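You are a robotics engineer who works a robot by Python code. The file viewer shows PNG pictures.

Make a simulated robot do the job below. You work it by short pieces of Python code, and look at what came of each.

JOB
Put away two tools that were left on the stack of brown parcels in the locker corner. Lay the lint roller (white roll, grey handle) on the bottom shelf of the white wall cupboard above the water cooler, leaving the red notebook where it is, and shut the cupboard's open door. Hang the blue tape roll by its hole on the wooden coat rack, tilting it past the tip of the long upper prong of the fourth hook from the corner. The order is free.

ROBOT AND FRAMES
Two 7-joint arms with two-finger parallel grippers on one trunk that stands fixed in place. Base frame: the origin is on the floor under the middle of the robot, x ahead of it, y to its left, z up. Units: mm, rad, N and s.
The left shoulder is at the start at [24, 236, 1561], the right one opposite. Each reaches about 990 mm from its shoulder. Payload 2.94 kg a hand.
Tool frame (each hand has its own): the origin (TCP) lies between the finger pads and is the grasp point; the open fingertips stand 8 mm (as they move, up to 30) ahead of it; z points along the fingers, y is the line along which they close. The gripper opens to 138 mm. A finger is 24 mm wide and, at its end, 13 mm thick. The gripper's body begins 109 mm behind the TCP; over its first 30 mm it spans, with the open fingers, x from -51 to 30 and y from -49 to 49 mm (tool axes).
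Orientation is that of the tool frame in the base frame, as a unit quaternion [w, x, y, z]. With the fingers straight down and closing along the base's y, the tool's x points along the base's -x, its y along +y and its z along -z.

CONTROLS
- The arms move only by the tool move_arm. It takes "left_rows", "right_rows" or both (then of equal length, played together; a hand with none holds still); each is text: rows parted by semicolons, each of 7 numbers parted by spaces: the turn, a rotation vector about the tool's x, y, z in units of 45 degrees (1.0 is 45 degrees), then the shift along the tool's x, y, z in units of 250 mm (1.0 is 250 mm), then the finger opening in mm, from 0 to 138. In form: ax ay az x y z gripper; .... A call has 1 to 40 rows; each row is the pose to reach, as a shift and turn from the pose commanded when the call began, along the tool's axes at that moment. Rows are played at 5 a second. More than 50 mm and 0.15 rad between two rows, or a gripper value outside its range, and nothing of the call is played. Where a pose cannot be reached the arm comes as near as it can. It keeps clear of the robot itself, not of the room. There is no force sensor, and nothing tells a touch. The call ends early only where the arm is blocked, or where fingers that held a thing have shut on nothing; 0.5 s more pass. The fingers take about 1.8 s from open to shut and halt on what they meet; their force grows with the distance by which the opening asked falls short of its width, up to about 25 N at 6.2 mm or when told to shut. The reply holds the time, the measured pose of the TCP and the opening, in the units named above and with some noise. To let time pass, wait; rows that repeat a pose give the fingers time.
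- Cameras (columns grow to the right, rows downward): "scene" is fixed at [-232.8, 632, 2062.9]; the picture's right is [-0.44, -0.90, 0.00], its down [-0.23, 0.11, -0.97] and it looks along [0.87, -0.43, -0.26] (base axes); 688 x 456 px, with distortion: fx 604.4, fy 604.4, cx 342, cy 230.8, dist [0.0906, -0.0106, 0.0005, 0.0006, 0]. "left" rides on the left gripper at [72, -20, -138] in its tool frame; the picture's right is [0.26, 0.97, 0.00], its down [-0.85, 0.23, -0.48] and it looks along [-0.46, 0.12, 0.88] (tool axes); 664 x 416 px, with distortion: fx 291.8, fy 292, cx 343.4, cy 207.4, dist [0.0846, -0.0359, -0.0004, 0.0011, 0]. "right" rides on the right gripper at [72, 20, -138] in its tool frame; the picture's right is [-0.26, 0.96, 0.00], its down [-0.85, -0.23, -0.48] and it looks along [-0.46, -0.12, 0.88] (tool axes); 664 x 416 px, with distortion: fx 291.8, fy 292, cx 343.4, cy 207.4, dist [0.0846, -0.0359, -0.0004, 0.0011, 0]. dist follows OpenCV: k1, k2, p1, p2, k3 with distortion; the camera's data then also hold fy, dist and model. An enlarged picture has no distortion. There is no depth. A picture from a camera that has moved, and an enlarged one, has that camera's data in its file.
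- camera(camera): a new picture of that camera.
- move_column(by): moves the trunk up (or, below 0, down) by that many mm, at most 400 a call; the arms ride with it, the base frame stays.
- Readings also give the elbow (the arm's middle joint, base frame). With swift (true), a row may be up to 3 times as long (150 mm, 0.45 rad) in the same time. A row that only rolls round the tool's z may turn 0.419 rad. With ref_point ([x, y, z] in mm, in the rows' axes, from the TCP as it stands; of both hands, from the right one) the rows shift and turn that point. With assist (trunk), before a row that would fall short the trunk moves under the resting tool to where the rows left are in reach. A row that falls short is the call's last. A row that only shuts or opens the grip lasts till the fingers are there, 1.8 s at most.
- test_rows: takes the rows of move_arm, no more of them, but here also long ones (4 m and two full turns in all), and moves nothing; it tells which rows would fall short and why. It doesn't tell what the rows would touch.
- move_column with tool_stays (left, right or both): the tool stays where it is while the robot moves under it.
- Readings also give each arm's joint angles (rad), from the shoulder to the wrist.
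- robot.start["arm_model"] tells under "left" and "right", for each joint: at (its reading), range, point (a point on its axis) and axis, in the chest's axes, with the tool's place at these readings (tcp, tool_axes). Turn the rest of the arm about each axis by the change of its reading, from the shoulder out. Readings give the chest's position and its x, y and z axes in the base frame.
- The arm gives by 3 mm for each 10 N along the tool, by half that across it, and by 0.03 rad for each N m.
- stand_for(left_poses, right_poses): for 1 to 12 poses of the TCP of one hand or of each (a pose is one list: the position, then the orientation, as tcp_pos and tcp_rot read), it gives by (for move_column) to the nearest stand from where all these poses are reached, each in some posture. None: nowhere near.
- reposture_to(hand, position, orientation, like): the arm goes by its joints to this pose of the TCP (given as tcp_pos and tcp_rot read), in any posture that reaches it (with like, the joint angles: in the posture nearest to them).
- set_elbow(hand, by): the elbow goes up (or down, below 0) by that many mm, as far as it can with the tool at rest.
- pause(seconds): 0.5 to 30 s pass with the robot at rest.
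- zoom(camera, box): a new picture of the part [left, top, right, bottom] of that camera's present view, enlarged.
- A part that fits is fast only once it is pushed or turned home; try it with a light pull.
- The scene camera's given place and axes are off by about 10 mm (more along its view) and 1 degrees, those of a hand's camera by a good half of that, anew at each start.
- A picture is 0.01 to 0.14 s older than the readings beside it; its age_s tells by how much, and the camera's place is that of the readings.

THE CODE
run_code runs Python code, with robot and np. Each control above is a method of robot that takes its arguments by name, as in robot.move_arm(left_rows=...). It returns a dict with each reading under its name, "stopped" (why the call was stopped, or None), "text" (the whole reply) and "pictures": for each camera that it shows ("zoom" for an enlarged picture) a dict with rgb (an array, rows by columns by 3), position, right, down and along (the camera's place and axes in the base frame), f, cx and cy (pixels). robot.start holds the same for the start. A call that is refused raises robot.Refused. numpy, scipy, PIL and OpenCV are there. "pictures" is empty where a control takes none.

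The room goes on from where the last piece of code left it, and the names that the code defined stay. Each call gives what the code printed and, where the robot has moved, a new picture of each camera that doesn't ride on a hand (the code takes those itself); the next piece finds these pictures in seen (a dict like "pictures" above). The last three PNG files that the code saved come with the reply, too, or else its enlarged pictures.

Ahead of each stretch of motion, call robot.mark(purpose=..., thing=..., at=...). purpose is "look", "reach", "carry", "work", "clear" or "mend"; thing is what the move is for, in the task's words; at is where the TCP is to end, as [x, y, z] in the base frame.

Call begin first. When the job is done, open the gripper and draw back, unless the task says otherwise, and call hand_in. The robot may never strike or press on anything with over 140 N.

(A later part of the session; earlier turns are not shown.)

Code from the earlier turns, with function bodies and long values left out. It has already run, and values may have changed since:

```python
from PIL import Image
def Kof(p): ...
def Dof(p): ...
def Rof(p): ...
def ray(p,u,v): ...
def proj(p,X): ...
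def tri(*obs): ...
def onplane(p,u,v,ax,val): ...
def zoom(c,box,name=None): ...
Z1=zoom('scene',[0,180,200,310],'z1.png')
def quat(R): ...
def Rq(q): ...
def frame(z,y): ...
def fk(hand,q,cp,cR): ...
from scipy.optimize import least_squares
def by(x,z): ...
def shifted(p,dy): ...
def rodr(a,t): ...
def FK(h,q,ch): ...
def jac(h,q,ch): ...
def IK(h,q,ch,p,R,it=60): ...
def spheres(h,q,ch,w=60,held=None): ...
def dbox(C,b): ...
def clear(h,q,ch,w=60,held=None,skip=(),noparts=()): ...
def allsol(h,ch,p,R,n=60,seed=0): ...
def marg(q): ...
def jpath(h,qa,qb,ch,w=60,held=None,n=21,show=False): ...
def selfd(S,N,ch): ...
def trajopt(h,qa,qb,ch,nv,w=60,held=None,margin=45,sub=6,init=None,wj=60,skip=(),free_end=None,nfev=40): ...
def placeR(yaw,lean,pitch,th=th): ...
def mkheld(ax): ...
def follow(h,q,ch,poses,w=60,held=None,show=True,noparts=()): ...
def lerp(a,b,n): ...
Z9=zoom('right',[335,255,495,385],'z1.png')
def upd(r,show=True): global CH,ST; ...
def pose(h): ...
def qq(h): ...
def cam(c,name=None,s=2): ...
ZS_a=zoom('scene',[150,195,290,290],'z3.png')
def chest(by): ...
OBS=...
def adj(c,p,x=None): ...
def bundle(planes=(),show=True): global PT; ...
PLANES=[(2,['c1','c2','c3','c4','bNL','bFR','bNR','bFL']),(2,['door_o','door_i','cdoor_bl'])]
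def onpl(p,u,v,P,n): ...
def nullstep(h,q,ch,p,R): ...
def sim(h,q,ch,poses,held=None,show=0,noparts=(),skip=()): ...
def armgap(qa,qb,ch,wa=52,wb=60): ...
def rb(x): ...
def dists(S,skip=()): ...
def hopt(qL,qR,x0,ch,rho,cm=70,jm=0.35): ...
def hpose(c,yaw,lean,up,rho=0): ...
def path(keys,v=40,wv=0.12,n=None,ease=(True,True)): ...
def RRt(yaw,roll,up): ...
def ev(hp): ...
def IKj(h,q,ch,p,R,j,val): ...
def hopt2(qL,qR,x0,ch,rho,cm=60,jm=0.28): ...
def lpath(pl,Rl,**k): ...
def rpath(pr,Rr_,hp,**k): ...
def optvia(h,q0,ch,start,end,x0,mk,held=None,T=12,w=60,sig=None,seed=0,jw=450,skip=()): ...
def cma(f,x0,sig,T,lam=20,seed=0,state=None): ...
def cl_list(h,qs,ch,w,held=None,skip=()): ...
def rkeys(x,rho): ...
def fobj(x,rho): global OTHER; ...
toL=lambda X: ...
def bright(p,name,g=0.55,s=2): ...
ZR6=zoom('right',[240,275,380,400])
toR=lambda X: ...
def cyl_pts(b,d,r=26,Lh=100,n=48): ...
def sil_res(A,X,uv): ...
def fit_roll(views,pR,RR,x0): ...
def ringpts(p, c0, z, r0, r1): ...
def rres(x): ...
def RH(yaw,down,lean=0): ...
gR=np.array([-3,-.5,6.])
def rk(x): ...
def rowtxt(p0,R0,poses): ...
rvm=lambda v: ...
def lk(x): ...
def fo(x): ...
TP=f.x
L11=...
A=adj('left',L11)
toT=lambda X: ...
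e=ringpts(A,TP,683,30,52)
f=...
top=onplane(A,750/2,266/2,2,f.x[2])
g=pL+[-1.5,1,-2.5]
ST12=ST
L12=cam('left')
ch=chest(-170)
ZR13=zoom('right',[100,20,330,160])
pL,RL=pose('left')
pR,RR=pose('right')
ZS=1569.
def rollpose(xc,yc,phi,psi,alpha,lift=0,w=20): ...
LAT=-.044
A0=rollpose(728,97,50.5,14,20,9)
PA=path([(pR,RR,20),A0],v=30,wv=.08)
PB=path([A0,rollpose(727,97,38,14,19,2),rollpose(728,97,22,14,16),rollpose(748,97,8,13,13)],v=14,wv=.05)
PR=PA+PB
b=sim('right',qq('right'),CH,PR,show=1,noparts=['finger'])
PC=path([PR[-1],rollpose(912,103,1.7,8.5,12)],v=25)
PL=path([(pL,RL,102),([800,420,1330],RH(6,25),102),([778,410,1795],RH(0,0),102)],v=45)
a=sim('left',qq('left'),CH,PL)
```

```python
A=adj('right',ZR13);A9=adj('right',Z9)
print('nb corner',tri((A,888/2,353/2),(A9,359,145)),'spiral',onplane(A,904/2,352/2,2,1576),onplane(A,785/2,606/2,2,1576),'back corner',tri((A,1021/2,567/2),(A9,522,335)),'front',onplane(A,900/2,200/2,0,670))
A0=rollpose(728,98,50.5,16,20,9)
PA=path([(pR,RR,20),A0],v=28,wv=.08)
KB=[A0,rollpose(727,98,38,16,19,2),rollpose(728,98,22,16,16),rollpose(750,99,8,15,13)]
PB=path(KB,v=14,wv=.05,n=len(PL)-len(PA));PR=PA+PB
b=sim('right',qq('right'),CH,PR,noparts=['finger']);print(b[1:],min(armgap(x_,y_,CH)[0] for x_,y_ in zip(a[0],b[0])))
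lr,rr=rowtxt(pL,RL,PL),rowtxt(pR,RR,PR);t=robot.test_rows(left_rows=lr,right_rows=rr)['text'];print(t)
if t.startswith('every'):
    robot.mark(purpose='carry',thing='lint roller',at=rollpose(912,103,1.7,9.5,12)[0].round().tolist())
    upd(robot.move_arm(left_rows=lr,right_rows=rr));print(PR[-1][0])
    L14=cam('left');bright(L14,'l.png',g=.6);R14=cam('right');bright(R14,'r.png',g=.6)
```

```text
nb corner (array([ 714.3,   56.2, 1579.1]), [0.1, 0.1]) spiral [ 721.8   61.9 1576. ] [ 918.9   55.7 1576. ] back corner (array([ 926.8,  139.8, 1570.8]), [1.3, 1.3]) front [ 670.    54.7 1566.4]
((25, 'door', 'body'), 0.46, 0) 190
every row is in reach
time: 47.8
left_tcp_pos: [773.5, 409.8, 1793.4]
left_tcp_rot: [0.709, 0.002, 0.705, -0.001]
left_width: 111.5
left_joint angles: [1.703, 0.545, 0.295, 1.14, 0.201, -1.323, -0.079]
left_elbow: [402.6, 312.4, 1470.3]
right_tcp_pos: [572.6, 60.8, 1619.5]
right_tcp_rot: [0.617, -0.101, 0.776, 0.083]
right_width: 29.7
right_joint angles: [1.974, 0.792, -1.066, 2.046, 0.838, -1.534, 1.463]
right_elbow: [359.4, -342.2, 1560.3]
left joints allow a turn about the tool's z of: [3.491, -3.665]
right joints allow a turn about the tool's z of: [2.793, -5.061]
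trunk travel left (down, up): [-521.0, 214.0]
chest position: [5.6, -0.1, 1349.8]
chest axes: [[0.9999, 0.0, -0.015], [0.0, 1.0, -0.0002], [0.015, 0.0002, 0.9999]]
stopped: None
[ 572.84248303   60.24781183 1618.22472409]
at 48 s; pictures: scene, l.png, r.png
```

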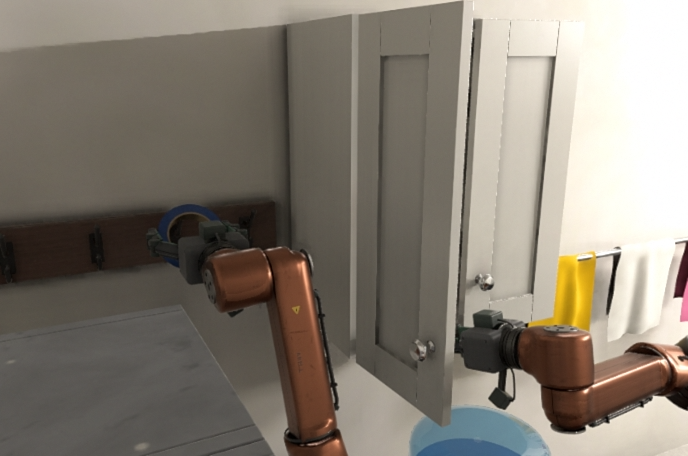

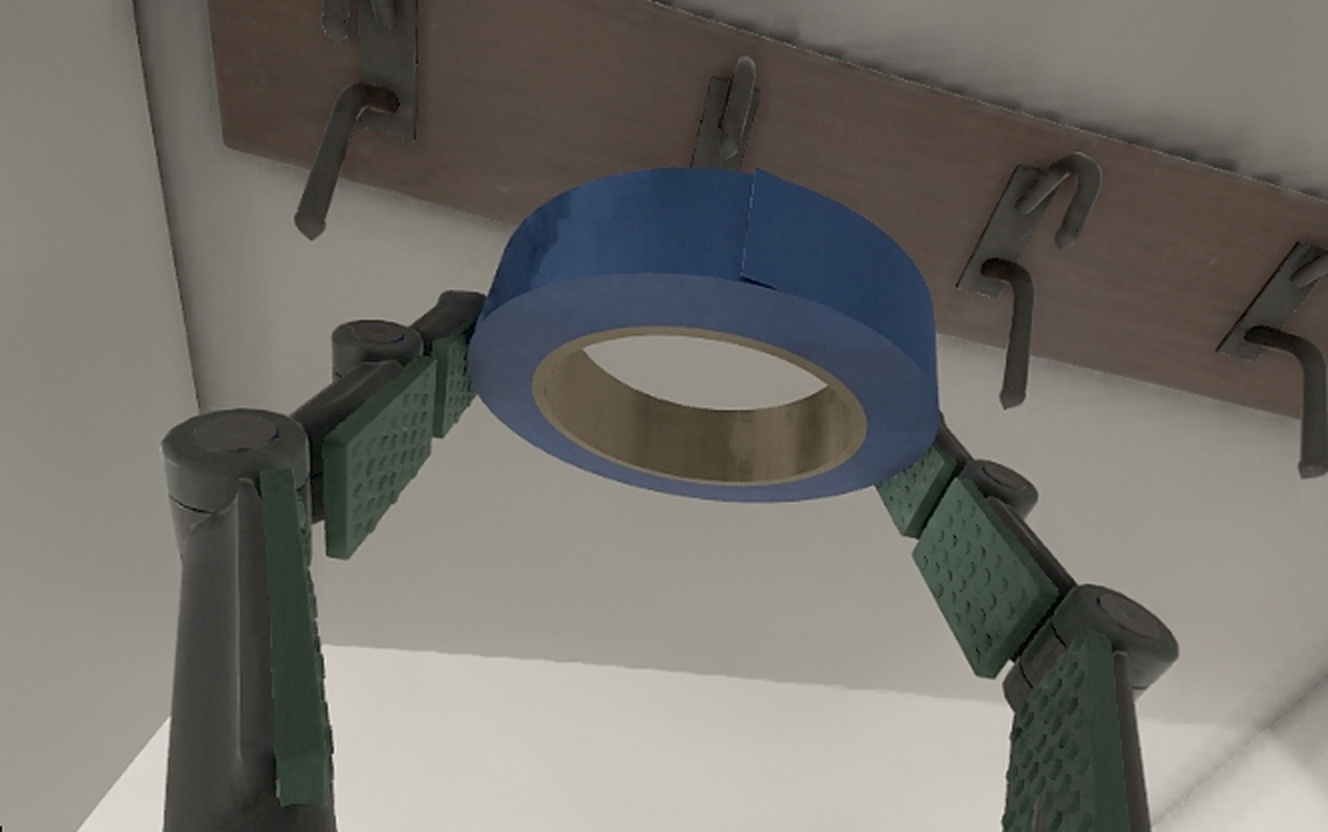

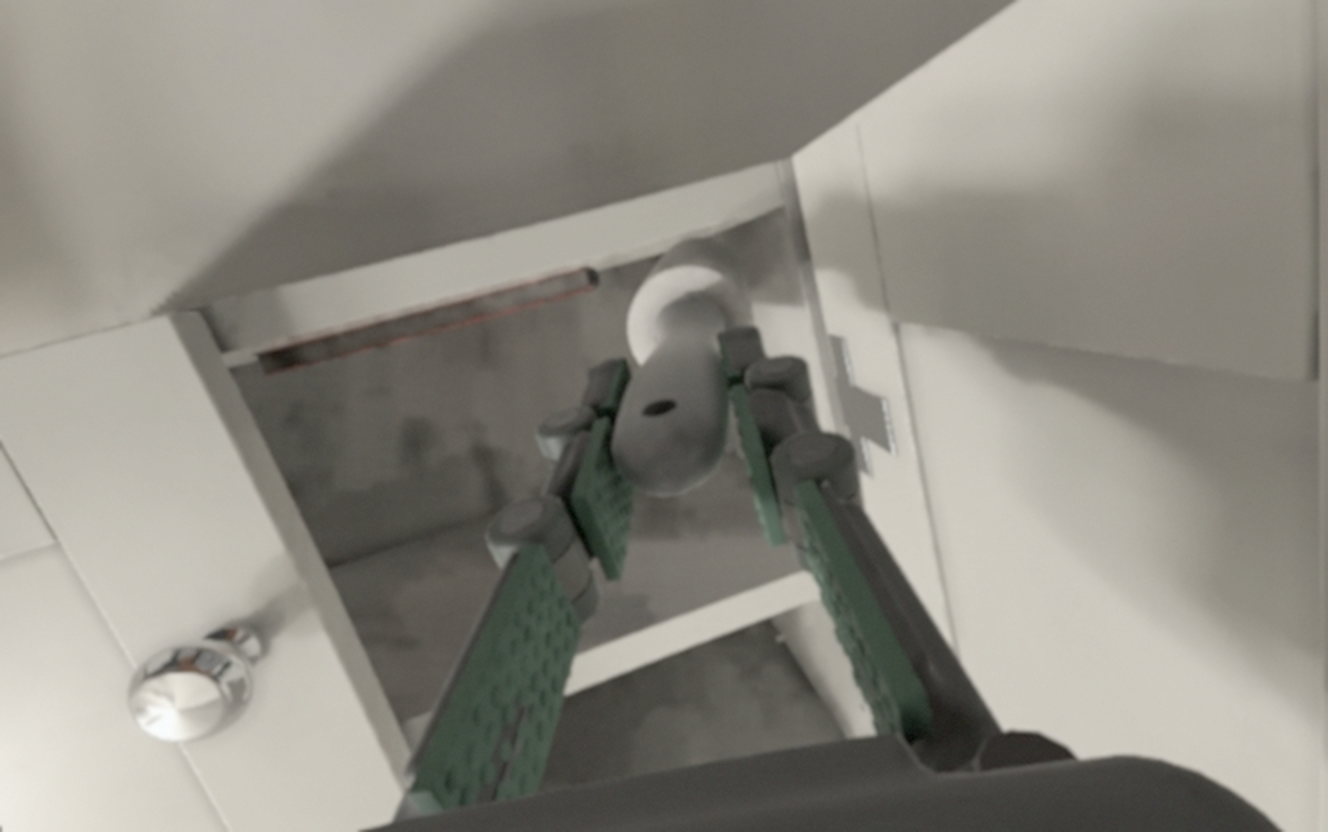

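```python
ST14=ST;pL,RL=pose('left');pR,RR=pose('right')
ZR14=zoom('right',[275,95,415,190])
im=ZR14['rgb'].astype(float).mean(2);im=np.clip((im-im.min())/(np.percentile(im,90)-im.min()),0,1)**.5
Image.fromarray((im*255).astype(np.uint8)).resize((1328,830),Image.LANCZOS).save('z1.png')
```

```text
at 48 s; pictures: z1.png
```

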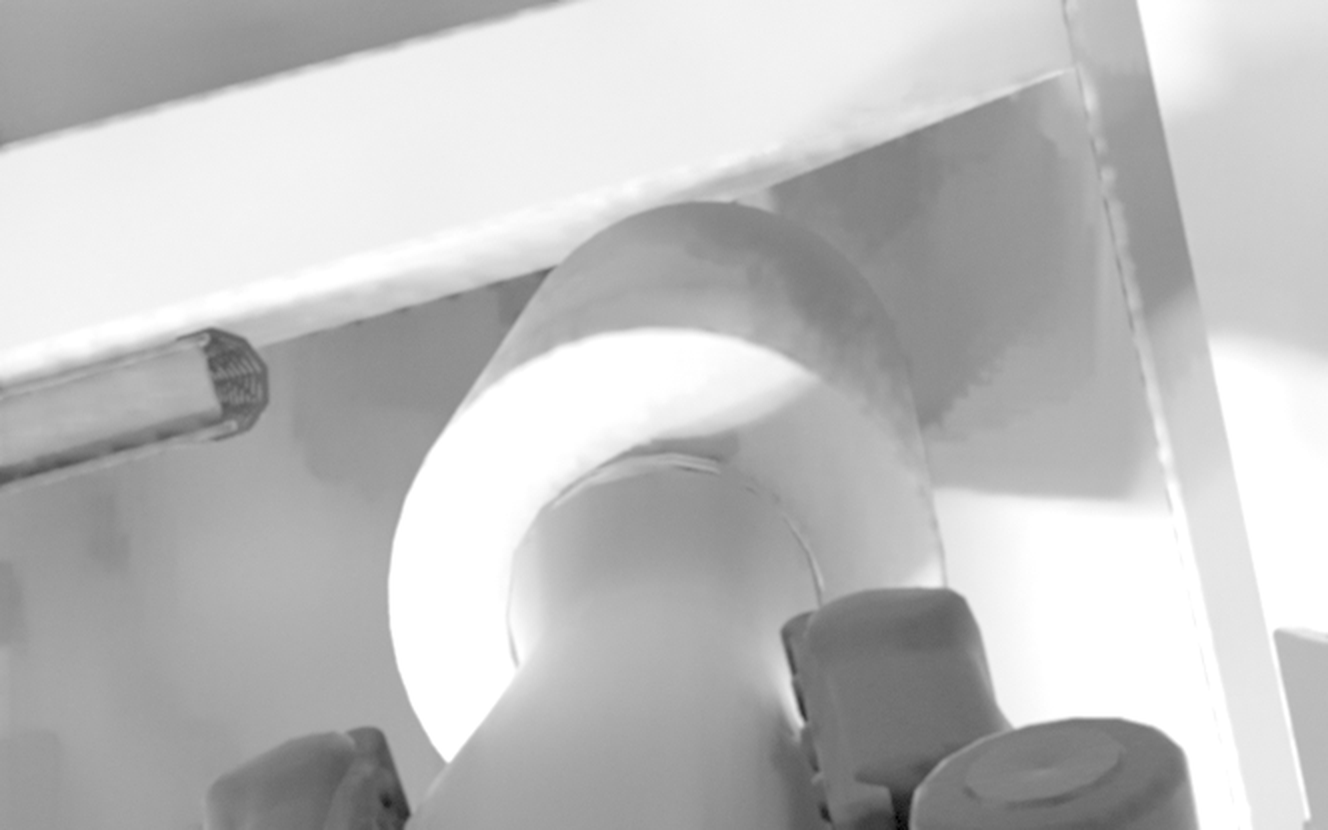

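```python
A=adj('right',ZR14)
rb_,rd_=fit_roll([(A,[(445,762),(403,680),(388,590),(410,490),(480,377),(555,267),(620,221),(700,201),(790,220),(860,275),(905,360),(930,480),(945,570)])],pR,RR,[-10,-4,86,-.1,-.04])
print('base',(pR+RR@rb_).round(1),'tip',(pR+RR@(rb_+100*rd_)).round(1),'dir',(RR@rd_).round(3))
print('spiral',onplane(A,268/2,385/2,0,720),'corner',onplane(A,1074/2,68/2,0,670))
print('hole',toR(onpl(adj('right',R14),659/2,408/2,pR+RR[:,2]*-22,RR[:,2])))
```

```text
base [-6.4  4.4 84.6] dir [-0.109  0.038  0.993] -6.2 grip [2.3 1.4 5.2] tip [-17.3   8.2 184. ] 0.1
base [ 652.5   86.9 1606.7] tip [ 747.3  116.3 1595. ] dir [ 0.948  0.294 -0.117]
spiral [ 720.    61.8 1577.4] corner [ 670.   143.6 1569.1]
hole [ 15.2   1.  -22. ]
at 48 s; pictures: none, as the robot has not moved
```

```python
Ge=np.array([727,81.5,1604.5]);Re=RH(6,10)
PR=path([(pR,RR,20),([640,70,1612],RH(10,12),20),(Ge,Re,20)],v=20,wv=.04)
b=sim('right',qq('right'),CH,PR,noparts=['finger']);print(len(PR),b[1:],clear('right',b[0][-1],CH,30,noparts=['finger','body','cam']))
upd(robot.move_arm(right_rows=rowtxt(pR,RR,PR)));ST15=ST
R15=cam('right');bright(R15,'r.png',g=.5)
```

```text
10 ((9, 'door', 'body'), 0.47, 0) (25, 'door', 'wrist')
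time: 50.4
left_tcp_pos: [774.0, 408.4, 1794.8]
left_tcp_rot: [0.71, 0.002, 0.704, -0.001]
left_width: 111.5
left_joint angles: [1.702, 0.543, 0.295, 1.14, 0.199, -1.321, -0.077]
left_elbow: [405.3, 314.8, 1470.1]
right_tcp_pos: [726.9, 80.7, 1604.9]
right_tcp_rot: [0.642, -0.041, 0.765, 0.033]
right_width: 29.7
right_joint angles: [1.951, 0.592, -1.248, 1.569, 0.628, -1.349, 1.417]
right_elbow: [386.4, -272.9, 1536.0]
right joints allow a turn about the tool's z of: [2.618, -5.236]
trunk travel left (down, up): [-521.0, 214.0]
chest position: [5.7, -0.2, 1349.5]
chest axes: [[0.9999, 0.0, -0.0151], [0.0, 1.0, -0.0002], [0.0151, 0.0002, 0.9999]]
stopped: None
at 50 s; pictures: scene, r.png
```

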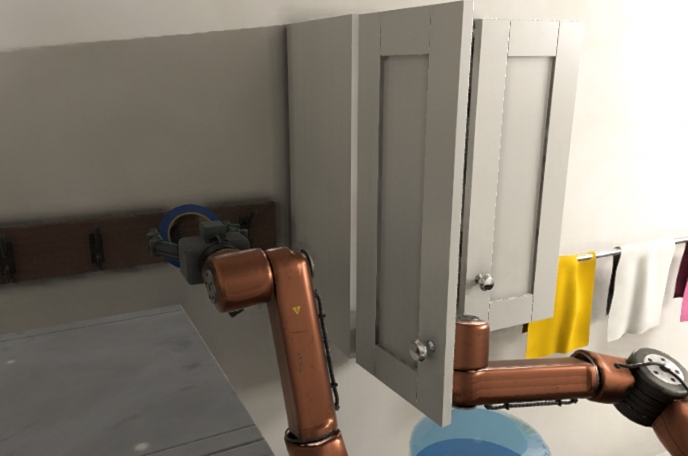

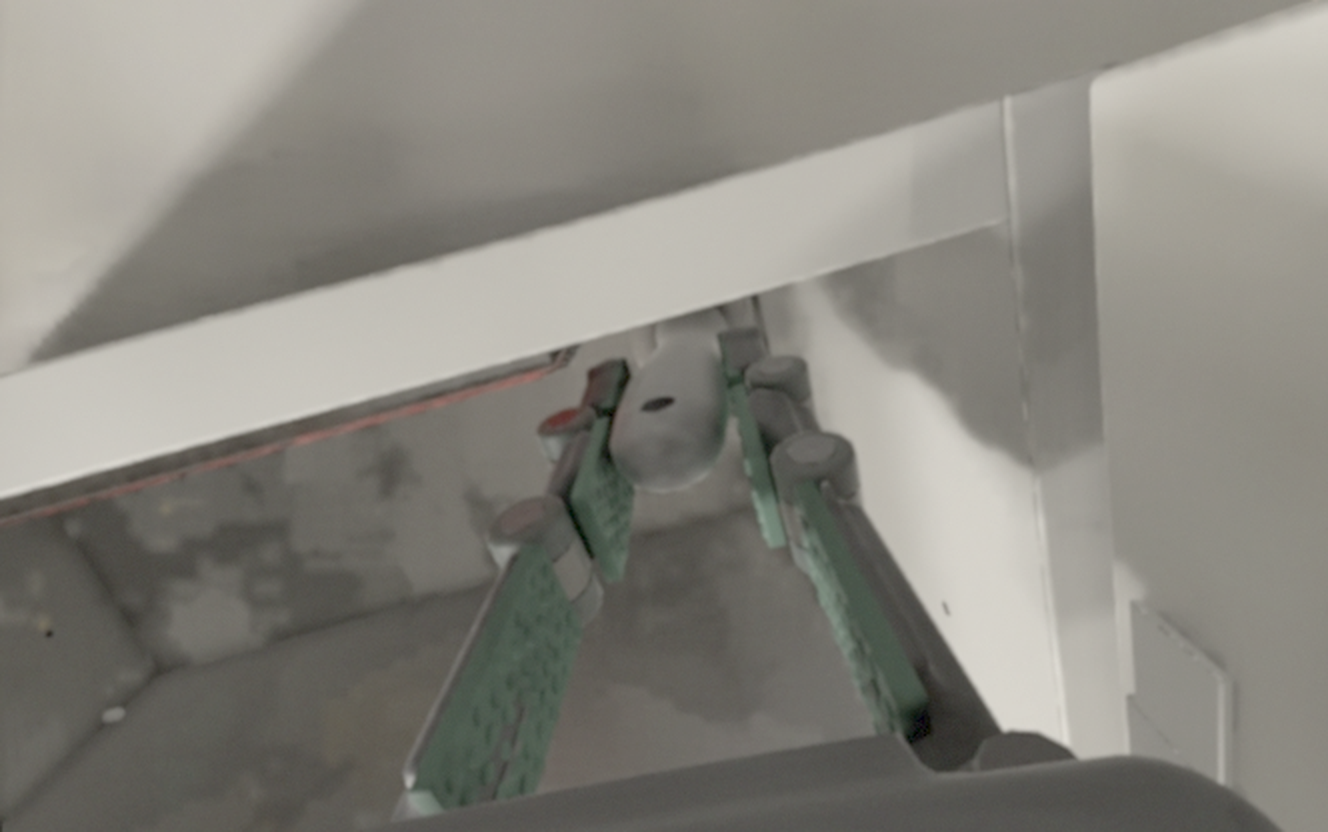

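```python
pL,RL=pose('left');pR,RR=pose('right')
E=np.array([450,-190,1690.]);RE=RH(30,10)
PR=[(pR,RR,48)]+path([(pR,RR,48),(pR-45*RR[:,2],RR,48),(pR-90*RR[:,2]+[0,-2,0],RR,48),([530,0,1655],RH(16,10),48),(E,RE,48)],v=36,wv=.08)
b=sim('right',qq('right'),CH,PR,show=2,noparts=['finger']);print(len(PR),b[1:])
rr=rowtxt(pR,RR,PR);t=robot.test_rows(right_rows=rr)['text'];print(t)
if t.startswith('every'):
    robot.mark(purpose='clear',thing='lint roller',at=E.tolist())
    upd(robot.move_arm(right_rows=rr));ST16=ST
    R16=cam('right');bright(R16,'r.png',g=.5)
    uv=proj(adj('right',R16),[[670,-90,1550],[670,150,1550],[930,140,1640],[670,150,1640]]);print(uv)
    ZR16=zoom('right',[float(uv[:,0].min()-10),float(uv[:,1].min()-10),float(uv[:,0].max()+10),float(uv[:,1].max()+10)]);bright(ZR16,'z1.png',g=.5)
```

```text
[ 1.95  0.59 -1.25  1.56  0.63 -1.35  1.41] 0.66 0 [ 727.   81. 1605.] [ 386. -272. 1535.] (10, 'door', 'body')
[ 1.97  0.62 -1.22  1.67  0.65 -1.43  1.44] 0.58 0 [ 693.   77. 1611.] [ 381. -283. 1543.] (11, 'door', 'body')
[ 2.    0.68 -1.17  1.86  0.71 -1.57  1.49] 0.44 0 [ 628.   66. 1623.] [ 369. -301. 1560.] (16, 'door', 'body')
[ 1.99  0.81 -1.07  2.05  0.81 -1.6   1.47] 0.41 0 [ 571.   37. 1640.] [ 352. -347. 1568.] (51, 'door', 'body')
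[ 1.95  0.98 -0.92  2.21  0.94 -1.55  1.41] 0.3 0 [ 524.   -8. 1657.] [ 326. -408. 1564.] (107, 'door', 'body')
[ 1.88  1.17 -0.75  2.31  1.1  -1.45  1.31] 0.2 0 [ 489.  -62. 1671.] [ 287. -472. 1549.] (178, 'door', 'body')
[ 1.76  1.38 -0.56  2.34  1.31 -1.31  1.16] 0.17 0 [ 464. -123. 1682.] [ 231. -532. 1526.] (232, 'cknob', 'body')
[ 1.6   1.58 -0.4   2.31  1.51 -1.14  0.97] 0.2 0 [ 451. -178. 1689.] [ 168. -572. 1505.] (261, 'cknob', 'body')
[ 1.56  1.62 -0.36  2.3   1.56 -1.11  0.92] 0.21 0 [ 450. -190. 1690.] [ 153. -578. 1502.] (263, 'cdoor', 'body')
16 ((10, 'door', 'body'), 0.17, 0)
every row is in reach
time: 54.5
left_tcp_pos: [773.6, 408.4, 1795.0]
left_tcp_rot: [0.709, 0.001, 0.705, 0.0]
left_width: 111.5
left_joint angles: [1.702, 0.543, 0.295, 1.14, 0.201, -1.321, -0.077]
left_elbow: [405.3, 314.8, 1470.1]
right_tcp_pos: [450.3, -190.2, 1688.9]
right_tcp_rot: [0.62, -0.198, 0.74, 0.169]
right_width: 47.5
right_joint angles: [1.592, 1.66, -0.415, 2.307, 1.574, -1.063, 0.927]
right_elbow: [139.2, -580.4, 1508.1]
right joints allow a turn about the tool's z of: [2.094, -3.84]
trunk travel left (down, up): [-521.0, 214.0]
chest position: [5.5, -0.5, 1349.6]
chest axes: [[0.9999, 0.0001, -0.0149], [-0.0001, 1.0, 0.0001], [0.0149, -0.0001, 0.9999]]
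stopped: None
[[297.45015973  40.43115683]
 [446.23981817  12.24276404]
 [363.75912383 105.63823786]
 [454.4734524   78.12309666]]
at 54 s; pictures: scene, r.png, z1.png
```

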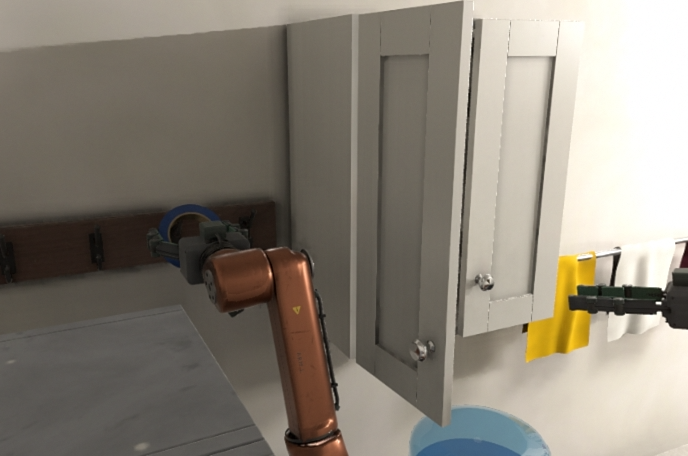

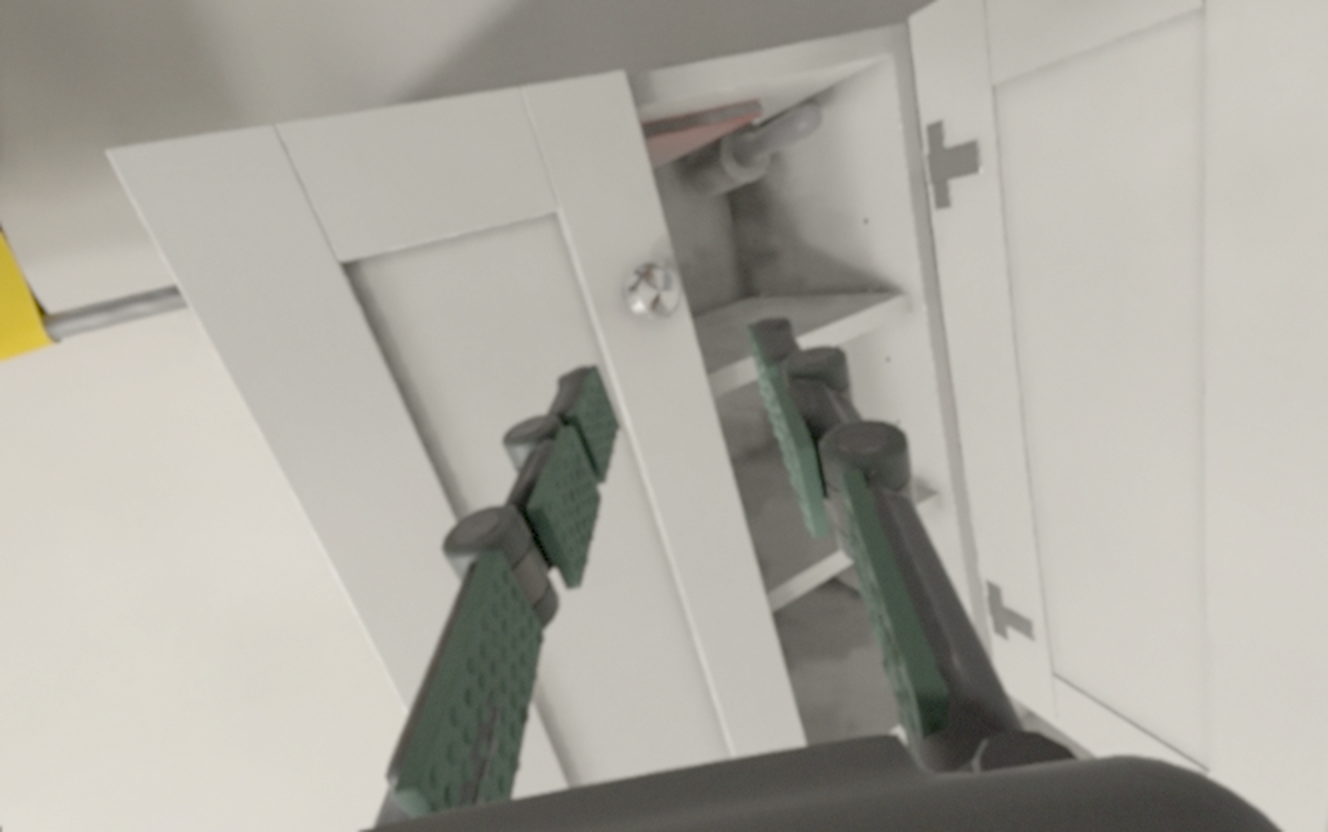

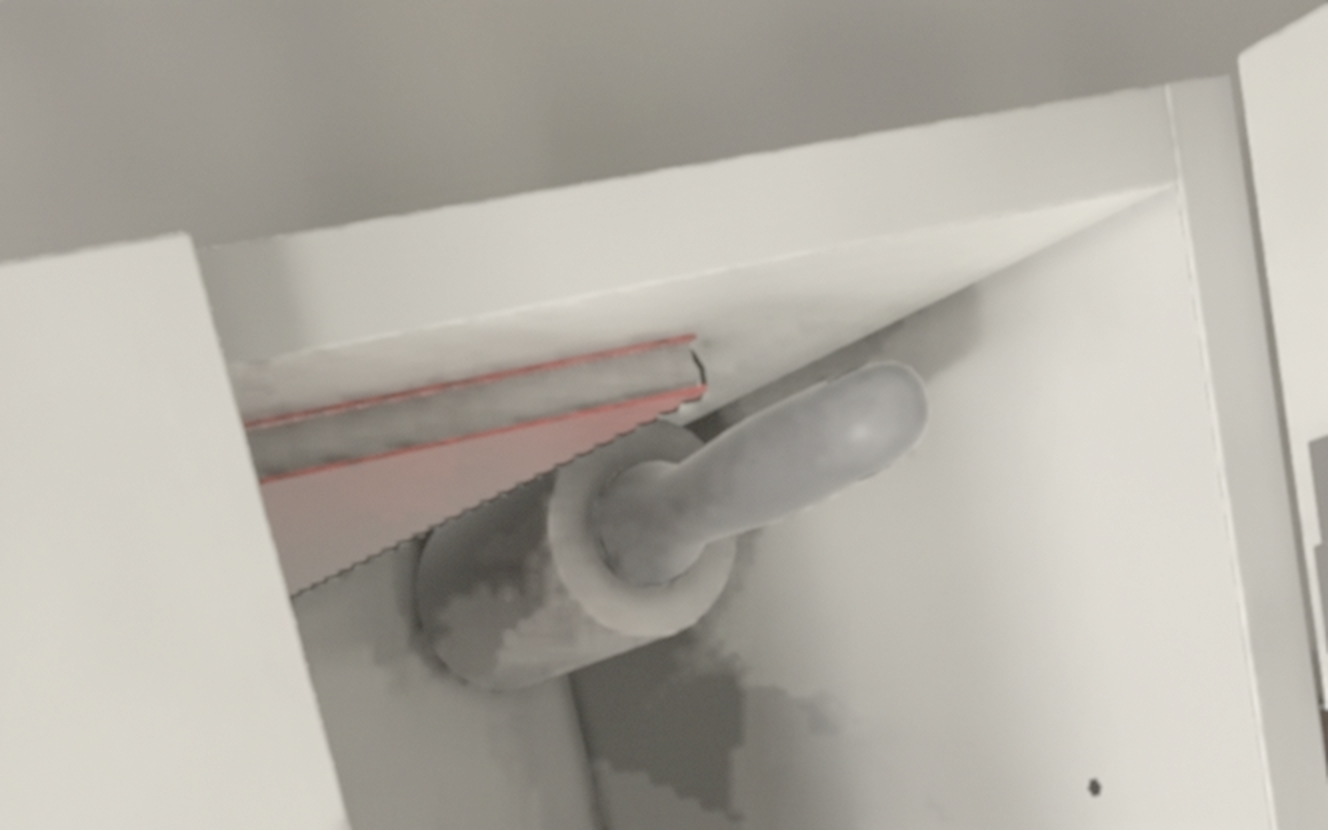

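```python
A=adj('right',ZR16);print('nb corner now',proj(A,[714.3,56.2,1579.1])*2,'corner',proj(A,PT['sh_top'])*2,'handle end',onplane(A,900/2,405/2,1,80))
pL,RL=pose('left');L16=cam('left')
ZL16=zoom('left',[130,0,400,130]);bright(ZL16,'z1.png',g=.5)
ZL16b=zoom('left',[460,60,664,250]);bright(ZL16b,'z2.png',g=.5)
ZS16=zoom('scene',[135,190,275,290]);bright(ZS16,'z3.png',g=.5)
```

```text
nb corner now [[706.60646229 384.88673946]] corner [[1160.03590753  185.2183572 ]] handle end [ 686.2   80.  1594.5]
at 54 s; pictures: z1.png, z2.png, z3.png
```

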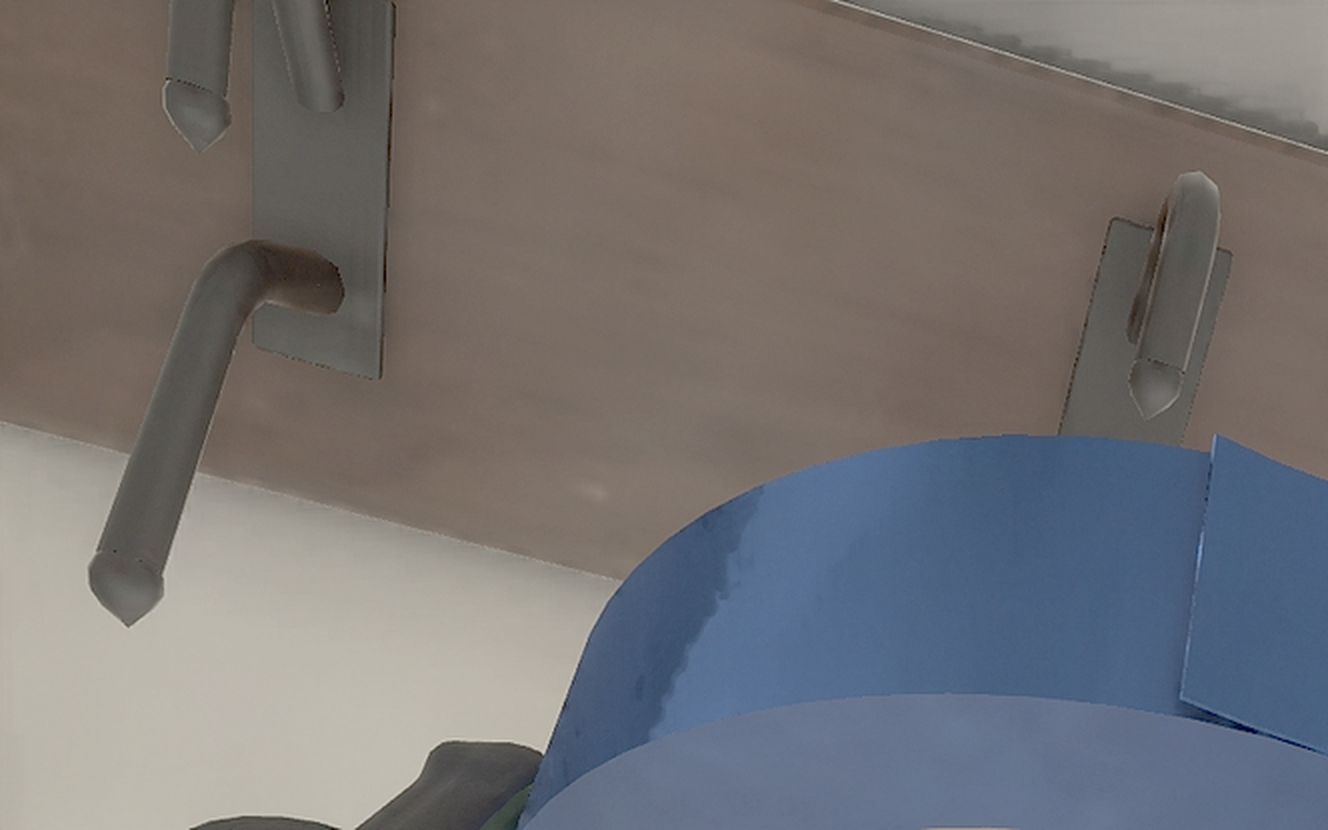

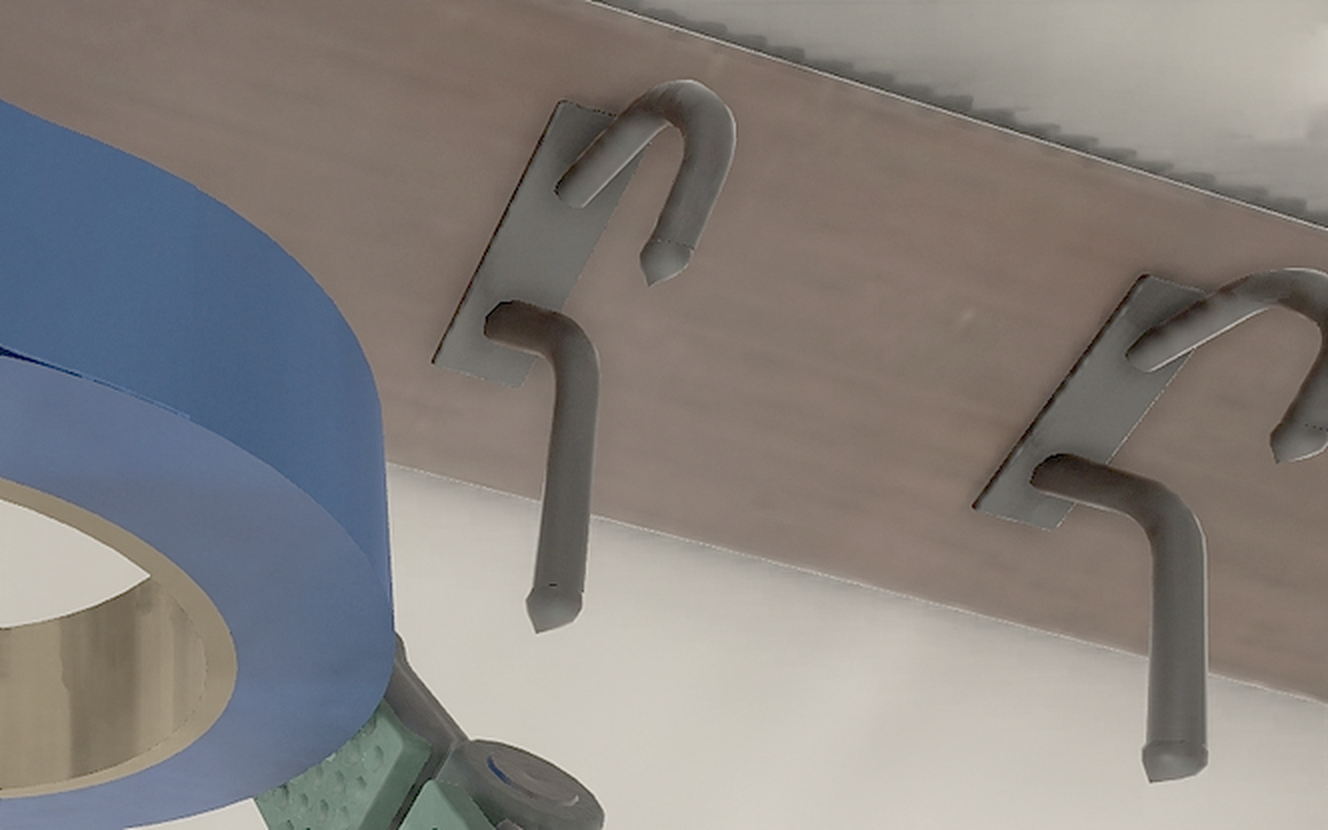

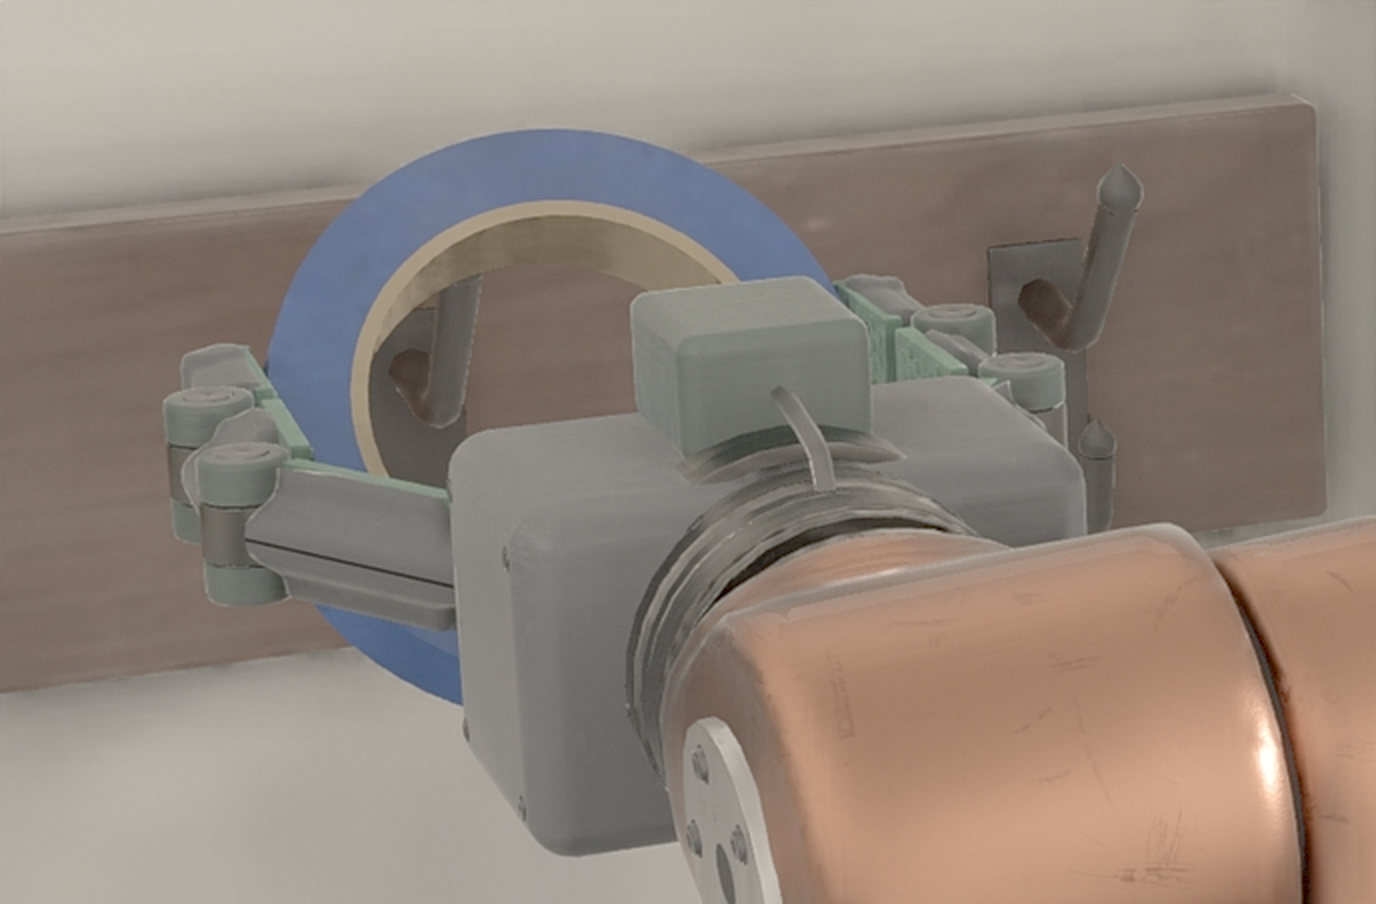

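```python
OBS['hd_tip']=[('left',ZL16,126/2,585/2),('scene',ZS_a,501,76)]
OBS['hd_low']=[('left',ZL16,197/2,112/2),('scene',ZS_a,489,208)]
OBS['hc_low']=[('left',ZL16,1156/2,386/2),('scene',ZS_a,153,251)]
OBS['hc_pl']=[('left',ZL16,1231/2,253/2),('scene',ZS_a,108,275)]
OBS['hd_pl']=[('left',ZL16,379/2,378/2),('scene',ZS_a,431,106)]
OBS['hb_tip']=[('left',ZL16b,554/2,604/2),('scene',Z1,328,163)]
OBS['hb_low'].append(('left',ZL16b,666/2,258/2));OBS['hb_pl'].append(('left',ZL16b,564/2,101/2))
OBS['ha_tip'].append(('left',ZL16b,1174/2,758/2));OBS['ha_pl'].append(('left',ZL16b,1146/2,275/2))
bundle(PLANES,False)
for n in OBS:
    if n[0]=='h' and n!='hole':print(n,PT[n].round(1))
A=adj('left',ZL16b);yb=PT['hb_tip'][1];ya=PT['ha_tip'][1]
up=np.array([onplane(A,u_/2,v_/2,1,ya) for u_,v_ in((1058,475),(1130,492),(1160,505),(1178,540),(1178,620),(1174,758))]);print(up)
lo=np.array([onplane(A,u_/2,v_/2,1,yb) for u_,v_ in((577,190),(648,118),(683,100),(710,135),(695,195),(666,258))]);print(lo)
A=adj('right',ZR6);print(np.array([onplane(A,u_/2,v_/2,1,yb) for u_,v_ in((424,665),(438,620),(462,612),(503,635),(539,702))]))
# ring in the tool frame
p12,R12=np.array(ST12['left_tcp_pos']),Rq(ST12['left_tcp_rot']);A=adj('left',L12)
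e=ringpts(A,TP,686,30,52);f=least_squares(lambda x:[np.linalg.norm(onpl(A,u_,v_,np.array([0,0,x[2]]),np.array([0,0,1.]))[:2]-x[:2])-41.2 for u_,v_ in e],TP[:3])
cT=R12.T@(f.x-[0,0,12.2]-p12);nT=R12.T@[0,0,-1];print(cT.round(1),nT.round(3))
c=pL+RL@cT;n=RL@nT;upv=np.cross(n,[0,1,0]);print(c,n,upv)
print(proj(adj('scene',ZS16),[c-12.2*n+56.5*upv,c-12.2*n+41.2*upv,c-12.2*n+[0,56.5,0]])*2)
```

```text
left [-1.9 -0.6  6.4] [ 0.12  0.2  -0.59]
right [ 0.3 -0.4 -5.1] [-0.2  -0.49 -0.21]
scene [ 6.8 -1.8 -2.5] [-0.14 -0.13  0.08]
ha_tip [ 862.6  689.1 1800.7]
ha_low [ 885.9  689.6 1739.3]
hb_low [ 885.3  549.8 1739.1]
hb_pl [ 925.9  539.4 1718.8]
ha_pl [ 926.4  678.7 1718.8]
hd_tip [ 862.7  270.7 1801.1]
hd_low [ 886.1  270.5 1739.4]
hc_low [ 884.   410.6 1739.3]
hc_pl [ 927.8  420.8 1718.9]
hd_pl [ 928.1  280.6 1775.3]
hb_tip [ 862.9  550.  1800.8]
[[ 923.6  689.1 1762.6]
 [ 906.8  689.1 1759.7]
 [ 899.4  689.1 1759.7]
 [ 891.4  689.1 1764.3]
 [ 880.3  689.1 1777.8]
 [ 862.5  689.1 1800.8]]
[[ 924.1  550.  1733.7]
 [ 912.8  550.  1717.8]
 [ 904.9  550.  1713.5]
 [ 891.8  550.  1718.1]
 [ 887.   550.  1727.9]
 [ 885.4  550.  1739.1]]
[[ 926.   550.  1734.4]
 [ 915.2  550.  1717.8]
 [ 905.1  550.  1713.7]
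 [ 892.2  550.  1719.1]
 [ 886.   550.  1739.7]]
[ 5.4 -0.6  7.6] [ 0.572 -0.002  0.82 ]
[ 781.22575523  407.80882698 1789.63031154] [ 0.82360459 -0.00208876 -0.56716058] [ 0.56716058 -0.          0.82360459]
[[526.70650541 109.60109183]
 [541.08648224 182.68990617]
 [274.2502301  417.2505324 ]]
at 54 s; pictures: none, as the robot has not moved
```

```python
def dens(P):return np.vstack([np.linspace(a,b,12) for a,b in zip(P[:-1],P[1:])])
HK=np.vstack([dens(up[:,[0,2]]),dens(lo[:,[0,2]]),[[862.7,1805],[885.5,1743]]])
beta=np.degrees(np.arctan2(nT[0],nT[2]))
def hang(px,pz,tau,w=102):
    R=RH(0,tau-beta);n=R@nT;upv=np.cross(n,[0,1,0]);c=np.array([px,410.4,pz])-38*upv;return(c-R@cT,R,w)
def ringclear(p,R):
    c=(p+R@cT)[[0,2]];n=(R@nT)[[0,2]];uv=np.array([-n[1],n[0]]);L=np.column_stack([(HK-c)@n,(HK-c)@uv,np.zeros(len(HK))])
    return round(dbox(L,[-12.2,12.2,38,56.7,-99,99]).min()-4.5,1),round(dbox(L,[-12.2,12.2,-57.5,-38,-99,99]).min()-4.5,1),round(926-max((c+12.2*n+s*56.7*uv)[0] for s in(1,-1)),1)
pL,RL=pose('left')
KH=[(pL,RL,102),hang(848,1832,35),hang(878,1829,35),hang(897,1805,34),hang(902,1785,28),hang(905,1775,17),hang(908,1769,3)]
PH=path(KH,v=13,wv=.06)
for p,R,w in PH:print(p.round(),ringclear(p,R),ringclear(p-[0,0,3.6],R))
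a=sim('left',qq('left'),CH,PH,noparts=['finger']);print(a[1:],a[0][-1].round(2))
lr=rowtxt(pL,RL,PH);t=robot.test_rows(left_rows=lr)['text'];print(t)
```

```text
[ 778.  409. 1797.] (np.float64(39.3), np.float64(96.2), np.float64(98.5)) (np.float64(37.3), np.float64(98.0), np.float64(98.5))
[ 786.  409. 1800.] (np.float64(34.3), np.float64(87.5), np.float64(90.2)) (np.float64(32.3), np.float64(89.2), np.float64(90.2))
[ 798.  410. 1804.] (np.float64(26.3), np.float64(75.2), np.float64(77.9)) (np.float64(24.3), np.float64(77.1), np.float64(77.9))
[ 811.  411. 1806.] (np.float64(18.9), np.float64(63.5), np.float64(65.3)) (np.float64(16.0), np.float64(65.6), np.float64(65.3))
[ 823.  411. 1806.] (np.float64(15.4), np.float64(53.2), np.float64(52.6)) (np.float64(11.8), np.float64(55.4), np.float64(52.6))
[ 836.  411. 1805.] (np.float64(18.3), np.float64(43.7), np.float64(39.9)) (np.float64(15.4), np.float64(45.9), np.float64(39.9))
[ 849.  411. 1803.] (np.float64(23.9), np.float64(35.0), np.float64(27.3)) (np.float64(21.0), np.float64(37.2), np.float64(27.3))
[ 858.  411. 1796.] (np.float64(23.2), np.float64(28.0), np.float64(17.7)) (np.float64(20.2), np.float64(27.1), np.float64(17.7))
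[ 865.  411. 1785.] (np.float64(20.3), np.float64(19.6), np.float64(11.2)) (np.float64(18.7), np.float64(19.6), np.float64(11.2))
[ 870.  411. 1773.] (np.float64(19.7), np.float64(14.6), np.float64(6.6)) (np.float64(17.5), np.float64(15.1), np.float64(6.6))
[ 874.  411. 1761.] (np.float64(14.5), np.float64(12.1), np.float64(5.0)) (np.float64(12.3), np.float64(13.7), np.float64(5.0))
[ 877.  411. 1753.] (np.float64(11.2), np.float64(10.5), np.float64(4.1)) (np.float64(8.5), np.float64(12.8), np.float64(4.1))
[ 880.  411. 1748.] (np.float64(8.7), np.float64(10.6), np.float64(3.7)) (np.float64(5.2), np.float64(13.9), np.float64(3.7))
[ 883.  411. 1744.] (np.float64(6.7), np.float64(12.0), np.float64(3.8)) (np.float64(3.2), np.float64(15.4), np.float64(3.8))
[ 885.  411. 1741.] (np.float64(5.2), np.float64(13.0), np.float64(3.9)) (np.float64(1.7), np.float64(16.4), np.float64(3.9))
[ 888.  411. 1738.] (np.float64(3.9), np.float64(13.5), np.float64(3.9)) (np.float64(0.4), np.float64(17.0), np.float64(3.9))
[ 891.  411. 1735.] (np.float64(2.8), np.float64(14.3), np.float64(4.1)) (np.float64(-0.8), np.float64(17.9), np.float64(4.1))
[ 894.  411. 1733.] (np.float64(2.0), np.float64(15.2), np.float64(4.4)) (np.float64(-1.5), np.float64(18.8), np.float64(4.4))
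[ 896.  411. 1732.] (np.float64(1.8), np.float64(15.7), np.float64(4.7)) (np.float64(-1.8), np.float64(19.3), np.float64(4.7))
[ 897.  411. 1732.] (np.float64(1.8), np.float64(15.9), np.float64(4.8)) (np.float64(-1.8), np.float64(19.5), np.float64(4.8))
((71, 'locker', 'wrist'), 0.55, 0) [ 1.47  0.47  0.27  0.9   0.47 -0.3  -0.3 ]
every row is in reach
at 54 s; pictures: scene
```

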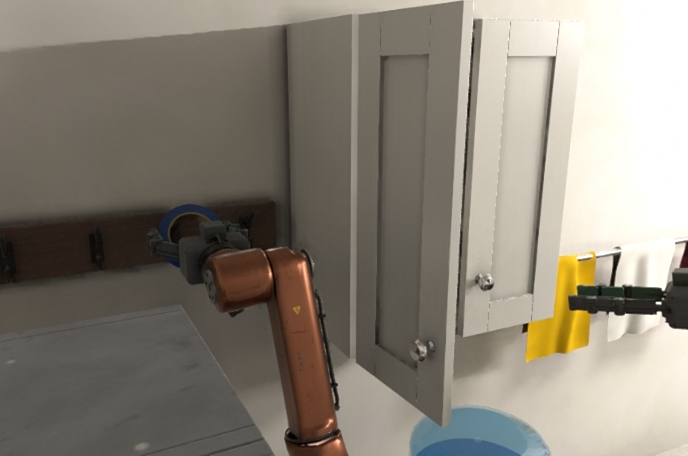

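```python
KH=[(pL,RL,102),hang(848,1832,35),hang(878,1829,35),hang(897,1805,34),hang(901.5,1785,28),hang(904.5,1776,17),hang(907.5,1770,3)]
PH=path(KH,v=14,wv=.065)
robot.mark(purpose='carry',thing='blue tape roll',at=PH[-1][0].round().tolist())
upd(robot.move_arm(left_rows=rowtxt(pL,RL,PH)));ST17=ST;print(PH[-1][0])
L17=cam('left');bright(L17,'l.png',g=.5)
ZS17=zoom('scene',[135,190,275,290]);bright(ZS17,'z3.png',g=.5)
```

```text
time: 58.5
left_tcp_pos: [896.1, 413.8, 1732.2]
left_tcp_rot: [0.873, -0.001, 0.488, 0.0]
left_width: 111.5
left_joint angles: [1.466, 0.473, 0.26, 0.908, 0.449, -0.305, -0.278]
left_elbow: [419.3, 314.9, 1377.7]
right_tcp_pos: [450.0, -189.9, 1688.6]
right_tcp_rot: [0.621, -0.197, 0.74, 0.168]
right_width: 47.5
right_joint angles: [1.59, 1.662, -0.414, 2.307, 1.576, -1.063, 0.925]
right_elbow: [136.7, -579.5, 1504.1]
left joints allow a turn about the tool's z of: [4.538, -5.236]
trunk travel left (down, up): [-521.0, 214.0]
chest position: [5.9, -0.4, 1349.5]
chest axes: [[0.9999, 0.0, -0.0153], [0.0, 1.0, 0.0], [0.0153, 0.0, 0.9999]]
stopped: None
[ 896.20274729  410.98803283 1732.6364512 ]
at 59 s; pictures: scene, l.png, z3.png
```

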